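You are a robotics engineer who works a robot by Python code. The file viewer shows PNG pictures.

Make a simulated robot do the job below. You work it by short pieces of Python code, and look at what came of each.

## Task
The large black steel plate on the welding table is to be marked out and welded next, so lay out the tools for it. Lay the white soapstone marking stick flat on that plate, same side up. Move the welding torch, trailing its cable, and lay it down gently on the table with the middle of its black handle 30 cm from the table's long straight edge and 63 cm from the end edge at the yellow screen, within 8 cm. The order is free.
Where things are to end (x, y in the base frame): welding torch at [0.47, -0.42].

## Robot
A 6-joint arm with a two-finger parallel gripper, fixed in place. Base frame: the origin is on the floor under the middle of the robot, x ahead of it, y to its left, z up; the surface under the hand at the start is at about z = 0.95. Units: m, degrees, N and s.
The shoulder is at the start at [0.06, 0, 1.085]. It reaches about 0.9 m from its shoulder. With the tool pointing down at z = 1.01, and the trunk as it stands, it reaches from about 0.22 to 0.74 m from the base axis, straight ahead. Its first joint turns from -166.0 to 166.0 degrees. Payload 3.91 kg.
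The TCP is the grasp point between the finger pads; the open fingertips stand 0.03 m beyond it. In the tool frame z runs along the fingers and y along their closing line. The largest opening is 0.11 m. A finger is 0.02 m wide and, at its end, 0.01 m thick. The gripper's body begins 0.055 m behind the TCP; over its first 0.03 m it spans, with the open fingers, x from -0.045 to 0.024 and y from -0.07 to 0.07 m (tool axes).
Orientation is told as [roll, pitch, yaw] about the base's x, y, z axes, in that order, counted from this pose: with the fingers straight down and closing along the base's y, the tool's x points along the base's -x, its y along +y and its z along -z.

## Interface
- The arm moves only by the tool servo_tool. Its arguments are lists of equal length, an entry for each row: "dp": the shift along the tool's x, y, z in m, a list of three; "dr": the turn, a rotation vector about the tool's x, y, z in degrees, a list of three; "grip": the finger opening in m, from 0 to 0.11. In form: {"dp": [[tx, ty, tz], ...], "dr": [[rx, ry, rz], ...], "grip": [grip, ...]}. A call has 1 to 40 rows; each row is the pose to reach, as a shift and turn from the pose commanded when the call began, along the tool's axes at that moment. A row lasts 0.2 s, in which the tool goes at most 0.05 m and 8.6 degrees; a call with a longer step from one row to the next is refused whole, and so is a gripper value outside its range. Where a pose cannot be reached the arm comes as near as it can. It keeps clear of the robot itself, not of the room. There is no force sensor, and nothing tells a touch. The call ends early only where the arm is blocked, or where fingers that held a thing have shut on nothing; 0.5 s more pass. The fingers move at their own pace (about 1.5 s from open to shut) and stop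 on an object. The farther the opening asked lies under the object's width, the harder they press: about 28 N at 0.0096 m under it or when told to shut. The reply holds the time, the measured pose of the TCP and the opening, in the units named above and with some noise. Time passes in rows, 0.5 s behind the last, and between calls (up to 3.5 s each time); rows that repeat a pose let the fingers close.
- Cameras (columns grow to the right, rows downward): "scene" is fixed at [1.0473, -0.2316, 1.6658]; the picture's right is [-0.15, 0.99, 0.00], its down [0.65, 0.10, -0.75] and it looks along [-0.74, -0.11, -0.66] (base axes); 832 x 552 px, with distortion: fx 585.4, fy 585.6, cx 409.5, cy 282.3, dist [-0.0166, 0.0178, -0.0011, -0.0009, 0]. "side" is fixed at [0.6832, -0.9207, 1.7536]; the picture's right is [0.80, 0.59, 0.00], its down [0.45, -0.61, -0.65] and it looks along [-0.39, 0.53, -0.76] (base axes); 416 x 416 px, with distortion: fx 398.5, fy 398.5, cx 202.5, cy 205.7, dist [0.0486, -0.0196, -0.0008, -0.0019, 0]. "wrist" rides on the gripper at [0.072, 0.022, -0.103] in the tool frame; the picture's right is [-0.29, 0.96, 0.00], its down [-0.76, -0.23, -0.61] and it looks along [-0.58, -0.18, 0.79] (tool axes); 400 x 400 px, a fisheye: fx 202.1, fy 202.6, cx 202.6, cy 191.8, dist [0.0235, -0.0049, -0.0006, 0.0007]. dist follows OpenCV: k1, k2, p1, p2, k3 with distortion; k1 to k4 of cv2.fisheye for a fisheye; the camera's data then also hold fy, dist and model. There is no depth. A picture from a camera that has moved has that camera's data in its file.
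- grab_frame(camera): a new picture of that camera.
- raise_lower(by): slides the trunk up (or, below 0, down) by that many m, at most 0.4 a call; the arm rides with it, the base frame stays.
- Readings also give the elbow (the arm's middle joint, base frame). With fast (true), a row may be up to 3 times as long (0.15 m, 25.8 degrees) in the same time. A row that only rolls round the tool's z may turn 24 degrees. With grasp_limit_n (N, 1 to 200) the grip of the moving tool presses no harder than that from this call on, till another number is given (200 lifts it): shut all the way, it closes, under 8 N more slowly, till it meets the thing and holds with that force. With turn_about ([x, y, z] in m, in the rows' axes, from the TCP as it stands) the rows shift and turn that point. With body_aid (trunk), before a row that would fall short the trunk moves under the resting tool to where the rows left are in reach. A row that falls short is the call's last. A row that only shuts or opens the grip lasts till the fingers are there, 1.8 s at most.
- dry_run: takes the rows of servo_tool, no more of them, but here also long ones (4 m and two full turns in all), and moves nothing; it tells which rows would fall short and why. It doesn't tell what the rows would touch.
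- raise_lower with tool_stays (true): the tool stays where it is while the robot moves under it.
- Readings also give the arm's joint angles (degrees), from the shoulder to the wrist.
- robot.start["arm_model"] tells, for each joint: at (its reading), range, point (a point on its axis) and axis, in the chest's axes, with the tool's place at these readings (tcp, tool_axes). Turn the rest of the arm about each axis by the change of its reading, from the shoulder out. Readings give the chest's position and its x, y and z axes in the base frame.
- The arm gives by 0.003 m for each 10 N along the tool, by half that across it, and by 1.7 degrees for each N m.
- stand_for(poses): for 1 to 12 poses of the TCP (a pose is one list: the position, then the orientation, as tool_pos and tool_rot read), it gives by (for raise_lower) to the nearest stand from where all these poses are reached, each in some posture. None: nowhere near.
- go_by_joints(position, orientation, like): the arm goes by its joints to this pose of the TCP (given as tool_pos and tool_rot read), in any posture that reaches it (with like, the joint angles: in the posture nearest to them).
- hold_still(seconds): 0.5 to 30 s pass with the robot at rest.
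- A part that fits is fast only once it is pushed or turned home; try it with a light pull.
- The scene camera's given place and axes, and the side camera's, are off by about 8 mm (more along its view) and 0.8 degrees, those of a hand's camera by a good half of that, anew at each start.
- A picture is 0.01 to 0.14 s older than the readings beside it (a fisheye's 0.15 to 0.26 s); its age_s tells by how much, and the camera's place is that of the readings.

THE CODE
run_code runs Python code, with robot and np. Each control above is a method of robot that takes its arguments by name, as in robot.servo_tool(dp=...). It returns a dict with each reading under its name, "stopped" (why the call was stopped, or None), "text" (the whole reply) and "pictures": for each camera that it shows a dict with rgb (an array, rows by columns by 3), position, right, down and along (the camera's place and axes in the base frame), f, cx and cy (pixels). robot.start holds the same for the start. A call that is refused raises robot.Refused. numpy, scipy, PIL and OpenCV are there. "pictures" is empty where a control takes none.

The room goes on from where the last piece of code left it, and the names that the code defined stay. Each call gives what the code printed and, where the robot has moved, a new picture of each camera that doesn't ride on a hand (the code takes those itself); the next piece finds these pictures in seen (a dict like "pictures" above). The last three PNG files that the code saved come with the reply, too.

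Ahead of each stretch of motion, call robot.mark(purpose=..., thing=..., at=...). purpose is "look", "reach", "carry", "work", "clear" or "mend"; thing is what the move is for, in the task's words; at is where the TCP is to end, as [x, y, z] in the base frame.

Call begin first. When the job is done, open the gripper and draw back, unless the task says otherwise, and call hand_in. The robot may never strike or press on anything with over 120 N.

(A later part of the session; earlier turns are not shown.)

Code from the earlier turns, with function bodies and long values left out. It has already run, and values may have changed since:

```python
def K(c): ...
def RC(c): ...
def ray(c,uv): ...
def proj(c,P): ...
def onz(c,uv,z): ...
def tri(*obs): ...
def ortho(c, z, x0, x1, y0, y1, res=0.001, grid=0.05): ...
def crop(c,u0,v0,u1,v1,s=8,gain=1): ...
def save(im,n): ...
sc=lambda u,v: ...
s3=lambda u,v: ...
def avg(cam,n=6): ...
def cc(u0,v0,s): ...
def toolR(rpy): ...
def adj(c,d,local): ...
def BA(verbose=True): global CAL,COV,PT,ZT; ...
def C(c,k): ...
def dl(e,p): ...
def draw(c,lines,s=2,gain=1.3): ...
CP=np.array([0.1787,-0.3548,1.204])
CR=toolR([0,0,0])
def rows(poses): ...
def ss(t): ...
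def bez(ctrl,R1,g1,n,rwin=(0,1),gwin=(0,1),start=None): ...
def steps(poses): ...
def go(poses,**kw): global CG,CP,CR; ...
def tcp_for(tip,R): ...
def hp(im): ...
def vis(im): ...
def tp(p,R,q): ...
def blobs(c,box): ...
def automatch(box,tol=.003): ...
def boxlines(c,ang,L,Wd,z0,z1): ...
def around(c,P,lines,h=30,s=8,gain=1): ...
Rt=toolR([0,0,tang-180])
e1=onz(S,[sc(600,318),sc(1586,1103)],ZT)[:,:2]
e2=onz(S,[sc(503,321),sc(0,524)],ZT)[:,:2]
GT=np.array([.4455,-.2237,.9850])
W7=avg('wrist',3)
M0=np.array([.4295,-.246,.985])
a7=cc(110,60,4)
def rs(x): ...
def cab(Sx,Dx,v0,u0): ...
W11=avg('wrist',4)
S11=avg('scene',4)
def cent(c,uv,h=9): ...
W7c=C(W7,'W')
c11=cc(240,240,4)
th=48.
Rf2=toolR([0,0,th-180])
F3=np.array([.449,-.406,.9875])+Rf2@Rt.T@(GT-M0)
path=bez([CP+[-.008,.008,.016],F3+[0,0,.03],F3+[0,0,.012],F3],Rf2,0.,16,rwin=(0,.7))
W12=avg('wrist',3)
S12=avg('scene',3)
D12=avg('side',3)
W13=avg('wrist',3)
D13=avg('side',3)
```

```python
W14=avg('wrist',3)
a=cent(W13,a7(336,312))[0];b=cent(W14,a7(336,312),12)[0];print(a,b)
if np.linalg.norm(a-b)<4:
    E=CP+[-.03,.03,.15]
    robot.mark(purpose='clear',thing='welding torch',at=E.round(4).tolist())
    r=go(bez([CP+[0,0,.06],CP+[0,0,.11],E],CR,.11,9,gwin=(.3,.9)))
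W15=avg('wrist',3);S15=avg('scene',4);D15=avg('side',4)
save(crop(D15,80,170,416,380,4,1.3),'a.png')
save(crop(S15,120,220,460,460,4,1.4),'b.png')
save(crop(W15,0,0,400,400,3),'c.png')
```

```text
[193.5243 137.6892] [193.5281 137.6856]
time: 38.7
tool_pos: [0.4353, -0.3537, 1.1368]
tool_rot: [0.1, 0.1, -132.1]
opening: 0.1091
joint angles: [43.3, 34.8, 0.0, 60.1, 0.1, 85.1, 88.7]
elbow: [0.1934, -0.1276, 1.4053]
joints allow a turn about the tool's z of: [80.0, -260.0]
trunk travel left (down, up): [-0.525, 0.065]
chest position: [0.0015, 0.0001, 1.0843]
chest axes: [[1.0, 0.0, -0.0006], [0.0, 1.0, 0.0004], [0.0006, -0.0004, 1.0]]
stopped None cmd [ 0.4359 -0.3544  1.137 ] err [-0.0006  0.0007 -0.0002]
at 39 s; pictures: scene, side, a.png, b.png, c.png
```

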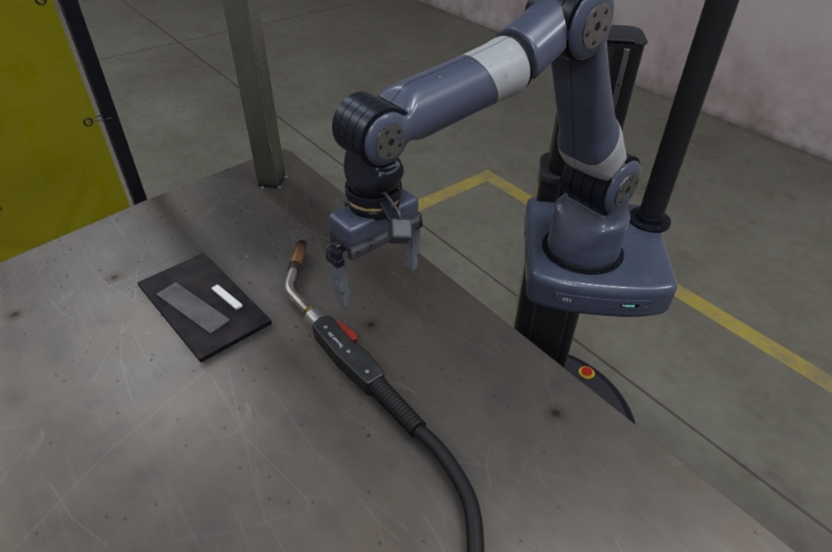

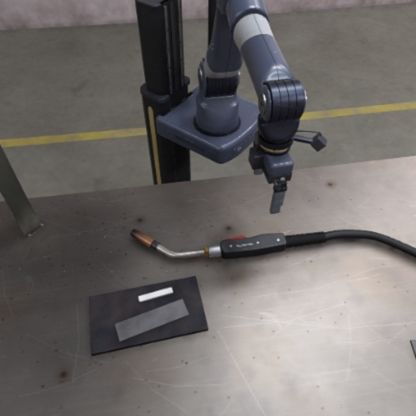

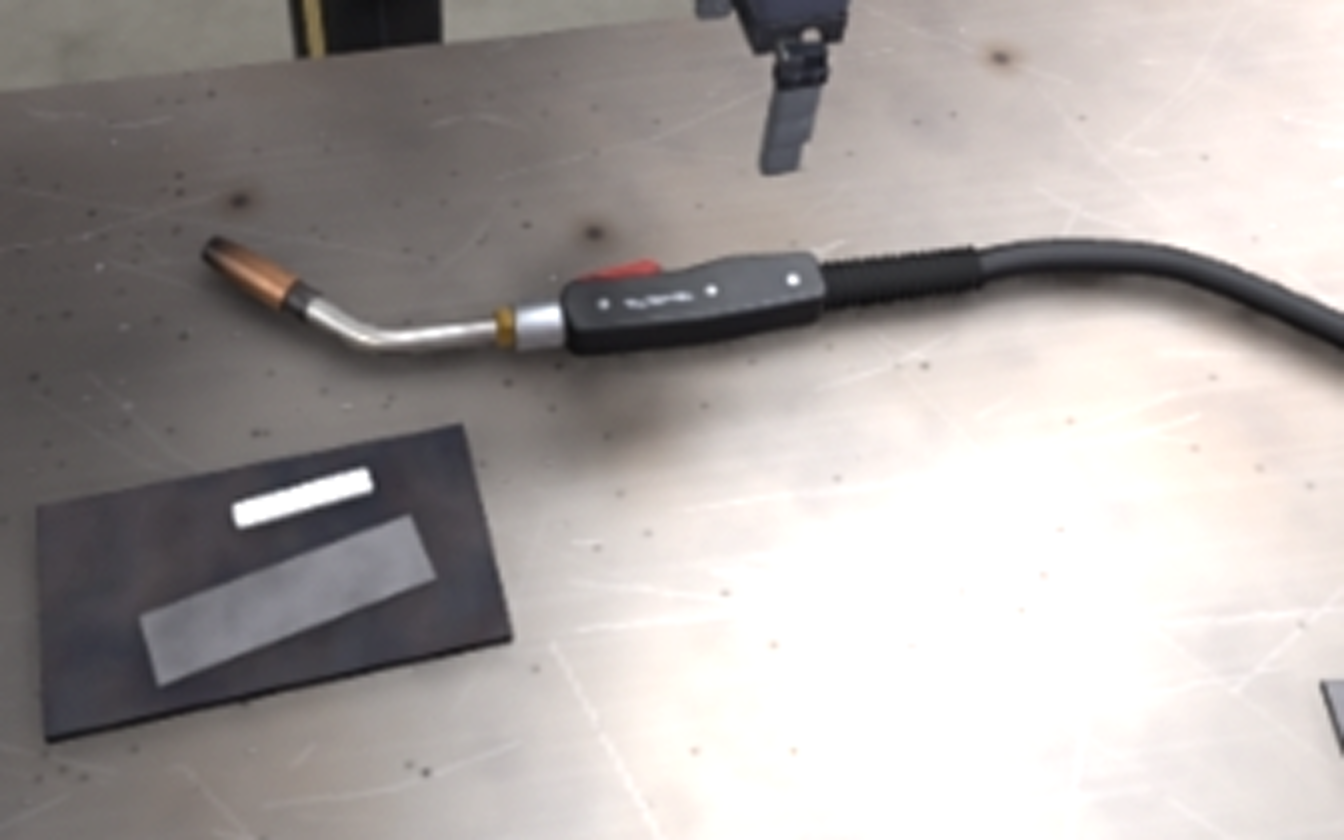

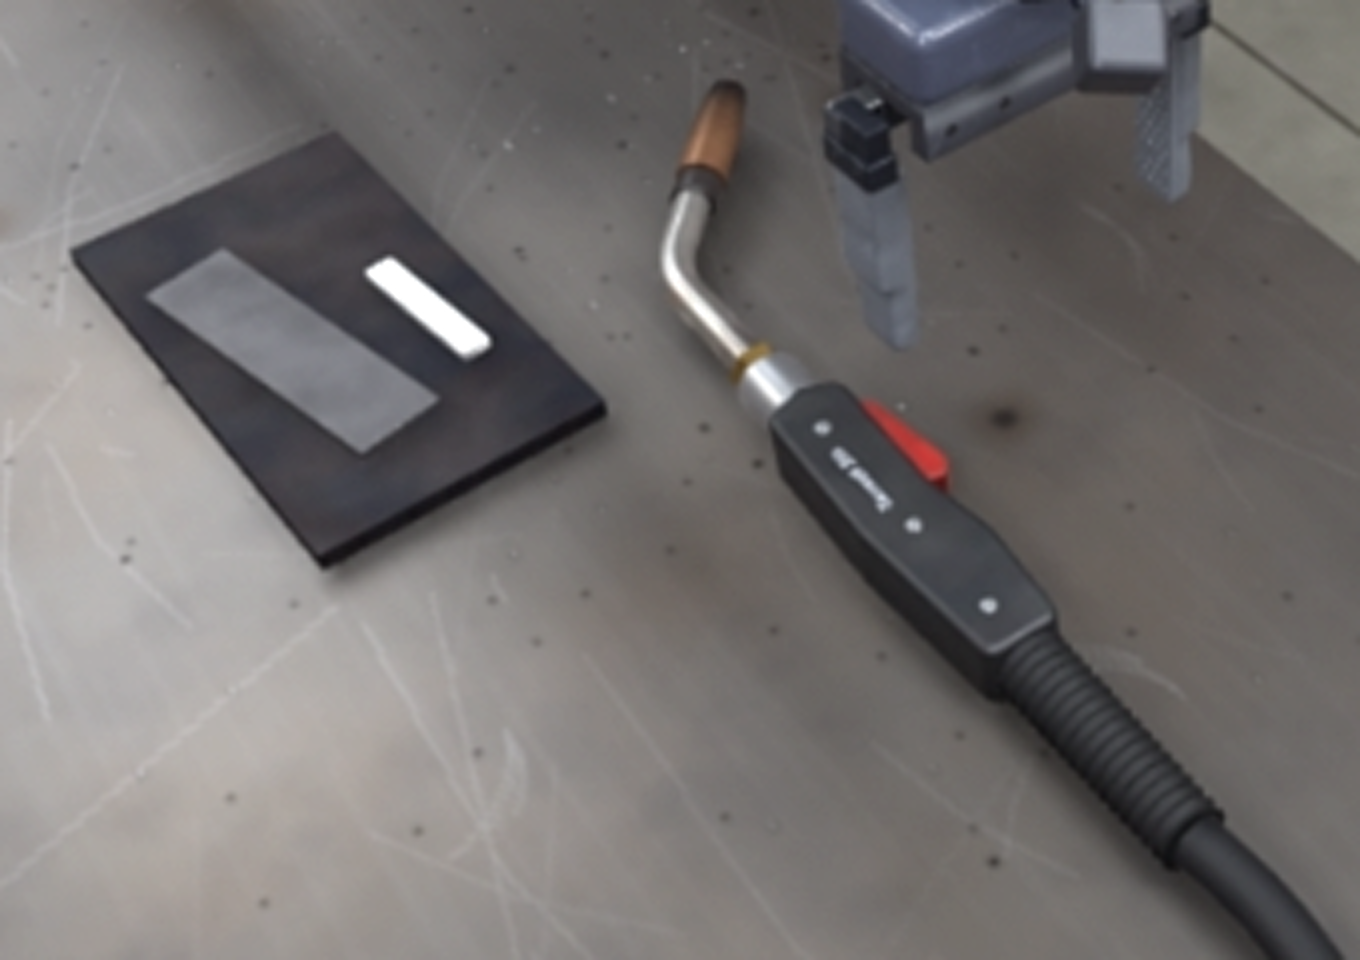

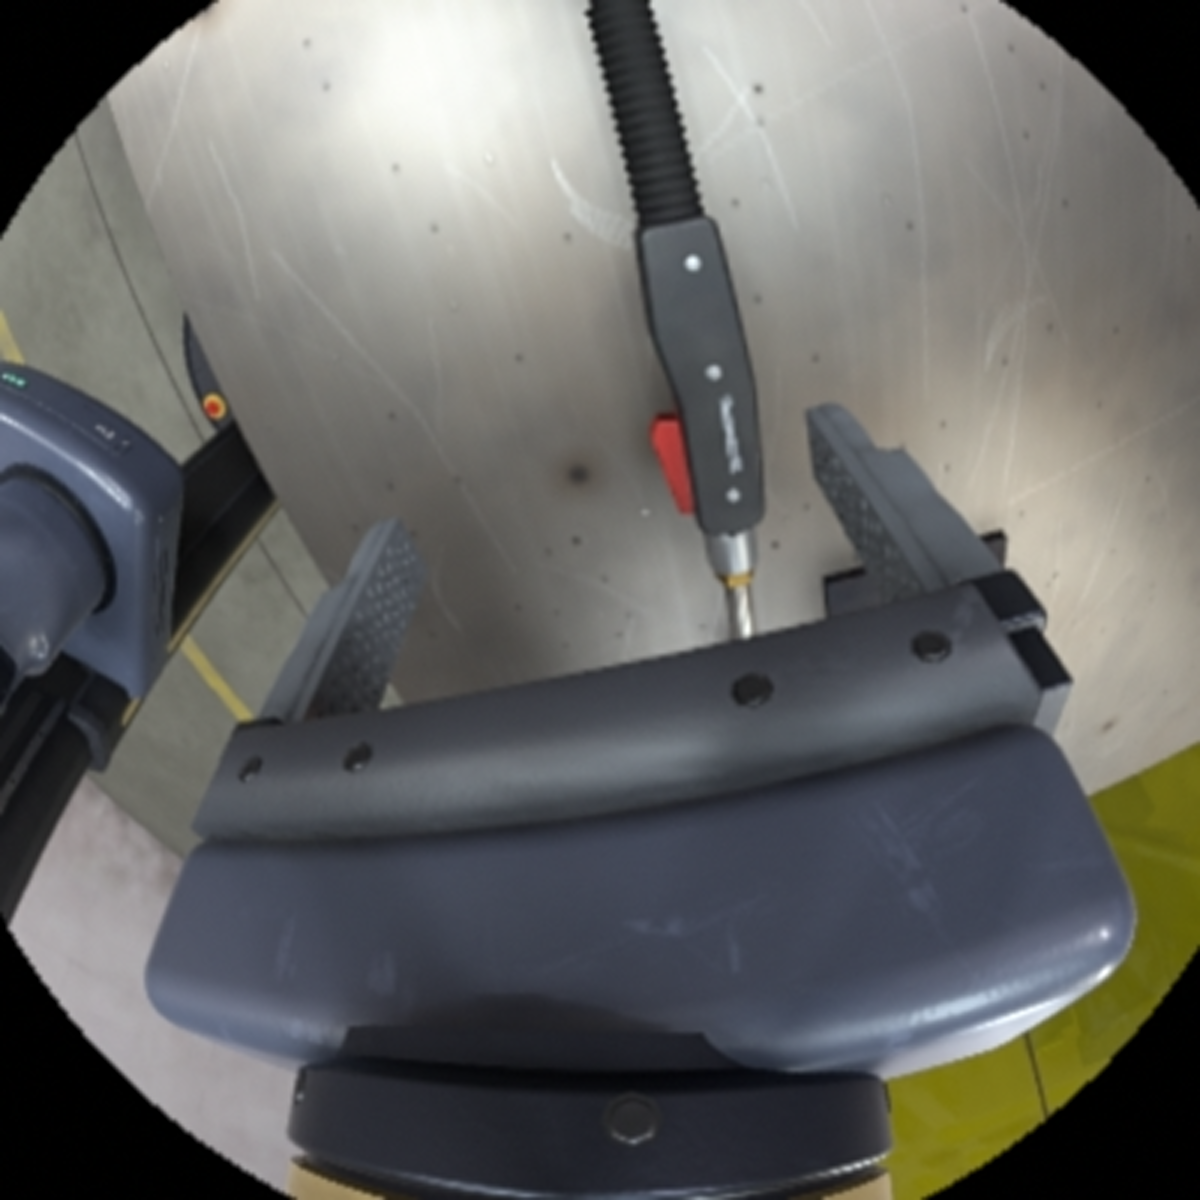

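```python
fS=cc(120,220,4);fD=cc(80,170,4);S=C(S15,'S');D=C(D15,'D');W=C(W15,'W')
a=tri((S,fS(822,428)),(D,fD(603,303)),(W,s3(733,495)))[0];b=tri((S,fS(989,605)),(D,fD(793,279)),(W,s3(693,263)))[0]
m=(a+b)/2;print(a,b,m,np.linalg.norm(m[:2]-[.47,-.42]),dl(e1,m[:2]),dl(e2,m[:2]))
print('nozzle',tri((S,fS(728,88)),(D,fD(208,247)))[0])
print('stick',tri((S,fS(376,263)),(D,fD(234,517)))[0],tri((S,fS(479,350)),(D,fD(372,479)))[0])
```

```text
[ 0.4081 -0.4473  0.9828] [ 0.4893 -0.366   0.9828] [ 0.4487 -0.4066  0.9828] 0.025175749652297102 0.2559744288067652 0.6369743019380159
nozzle [ 0.1872 -0.5477  0.9722]
stick [ 0.32   -0.6709  0.9653] [ 0.3651 -0.6086  0.9636]
at 39 s; pictures: none, as the robot has not moved
```

Request:
hand_in()

```text
Handed in.
```

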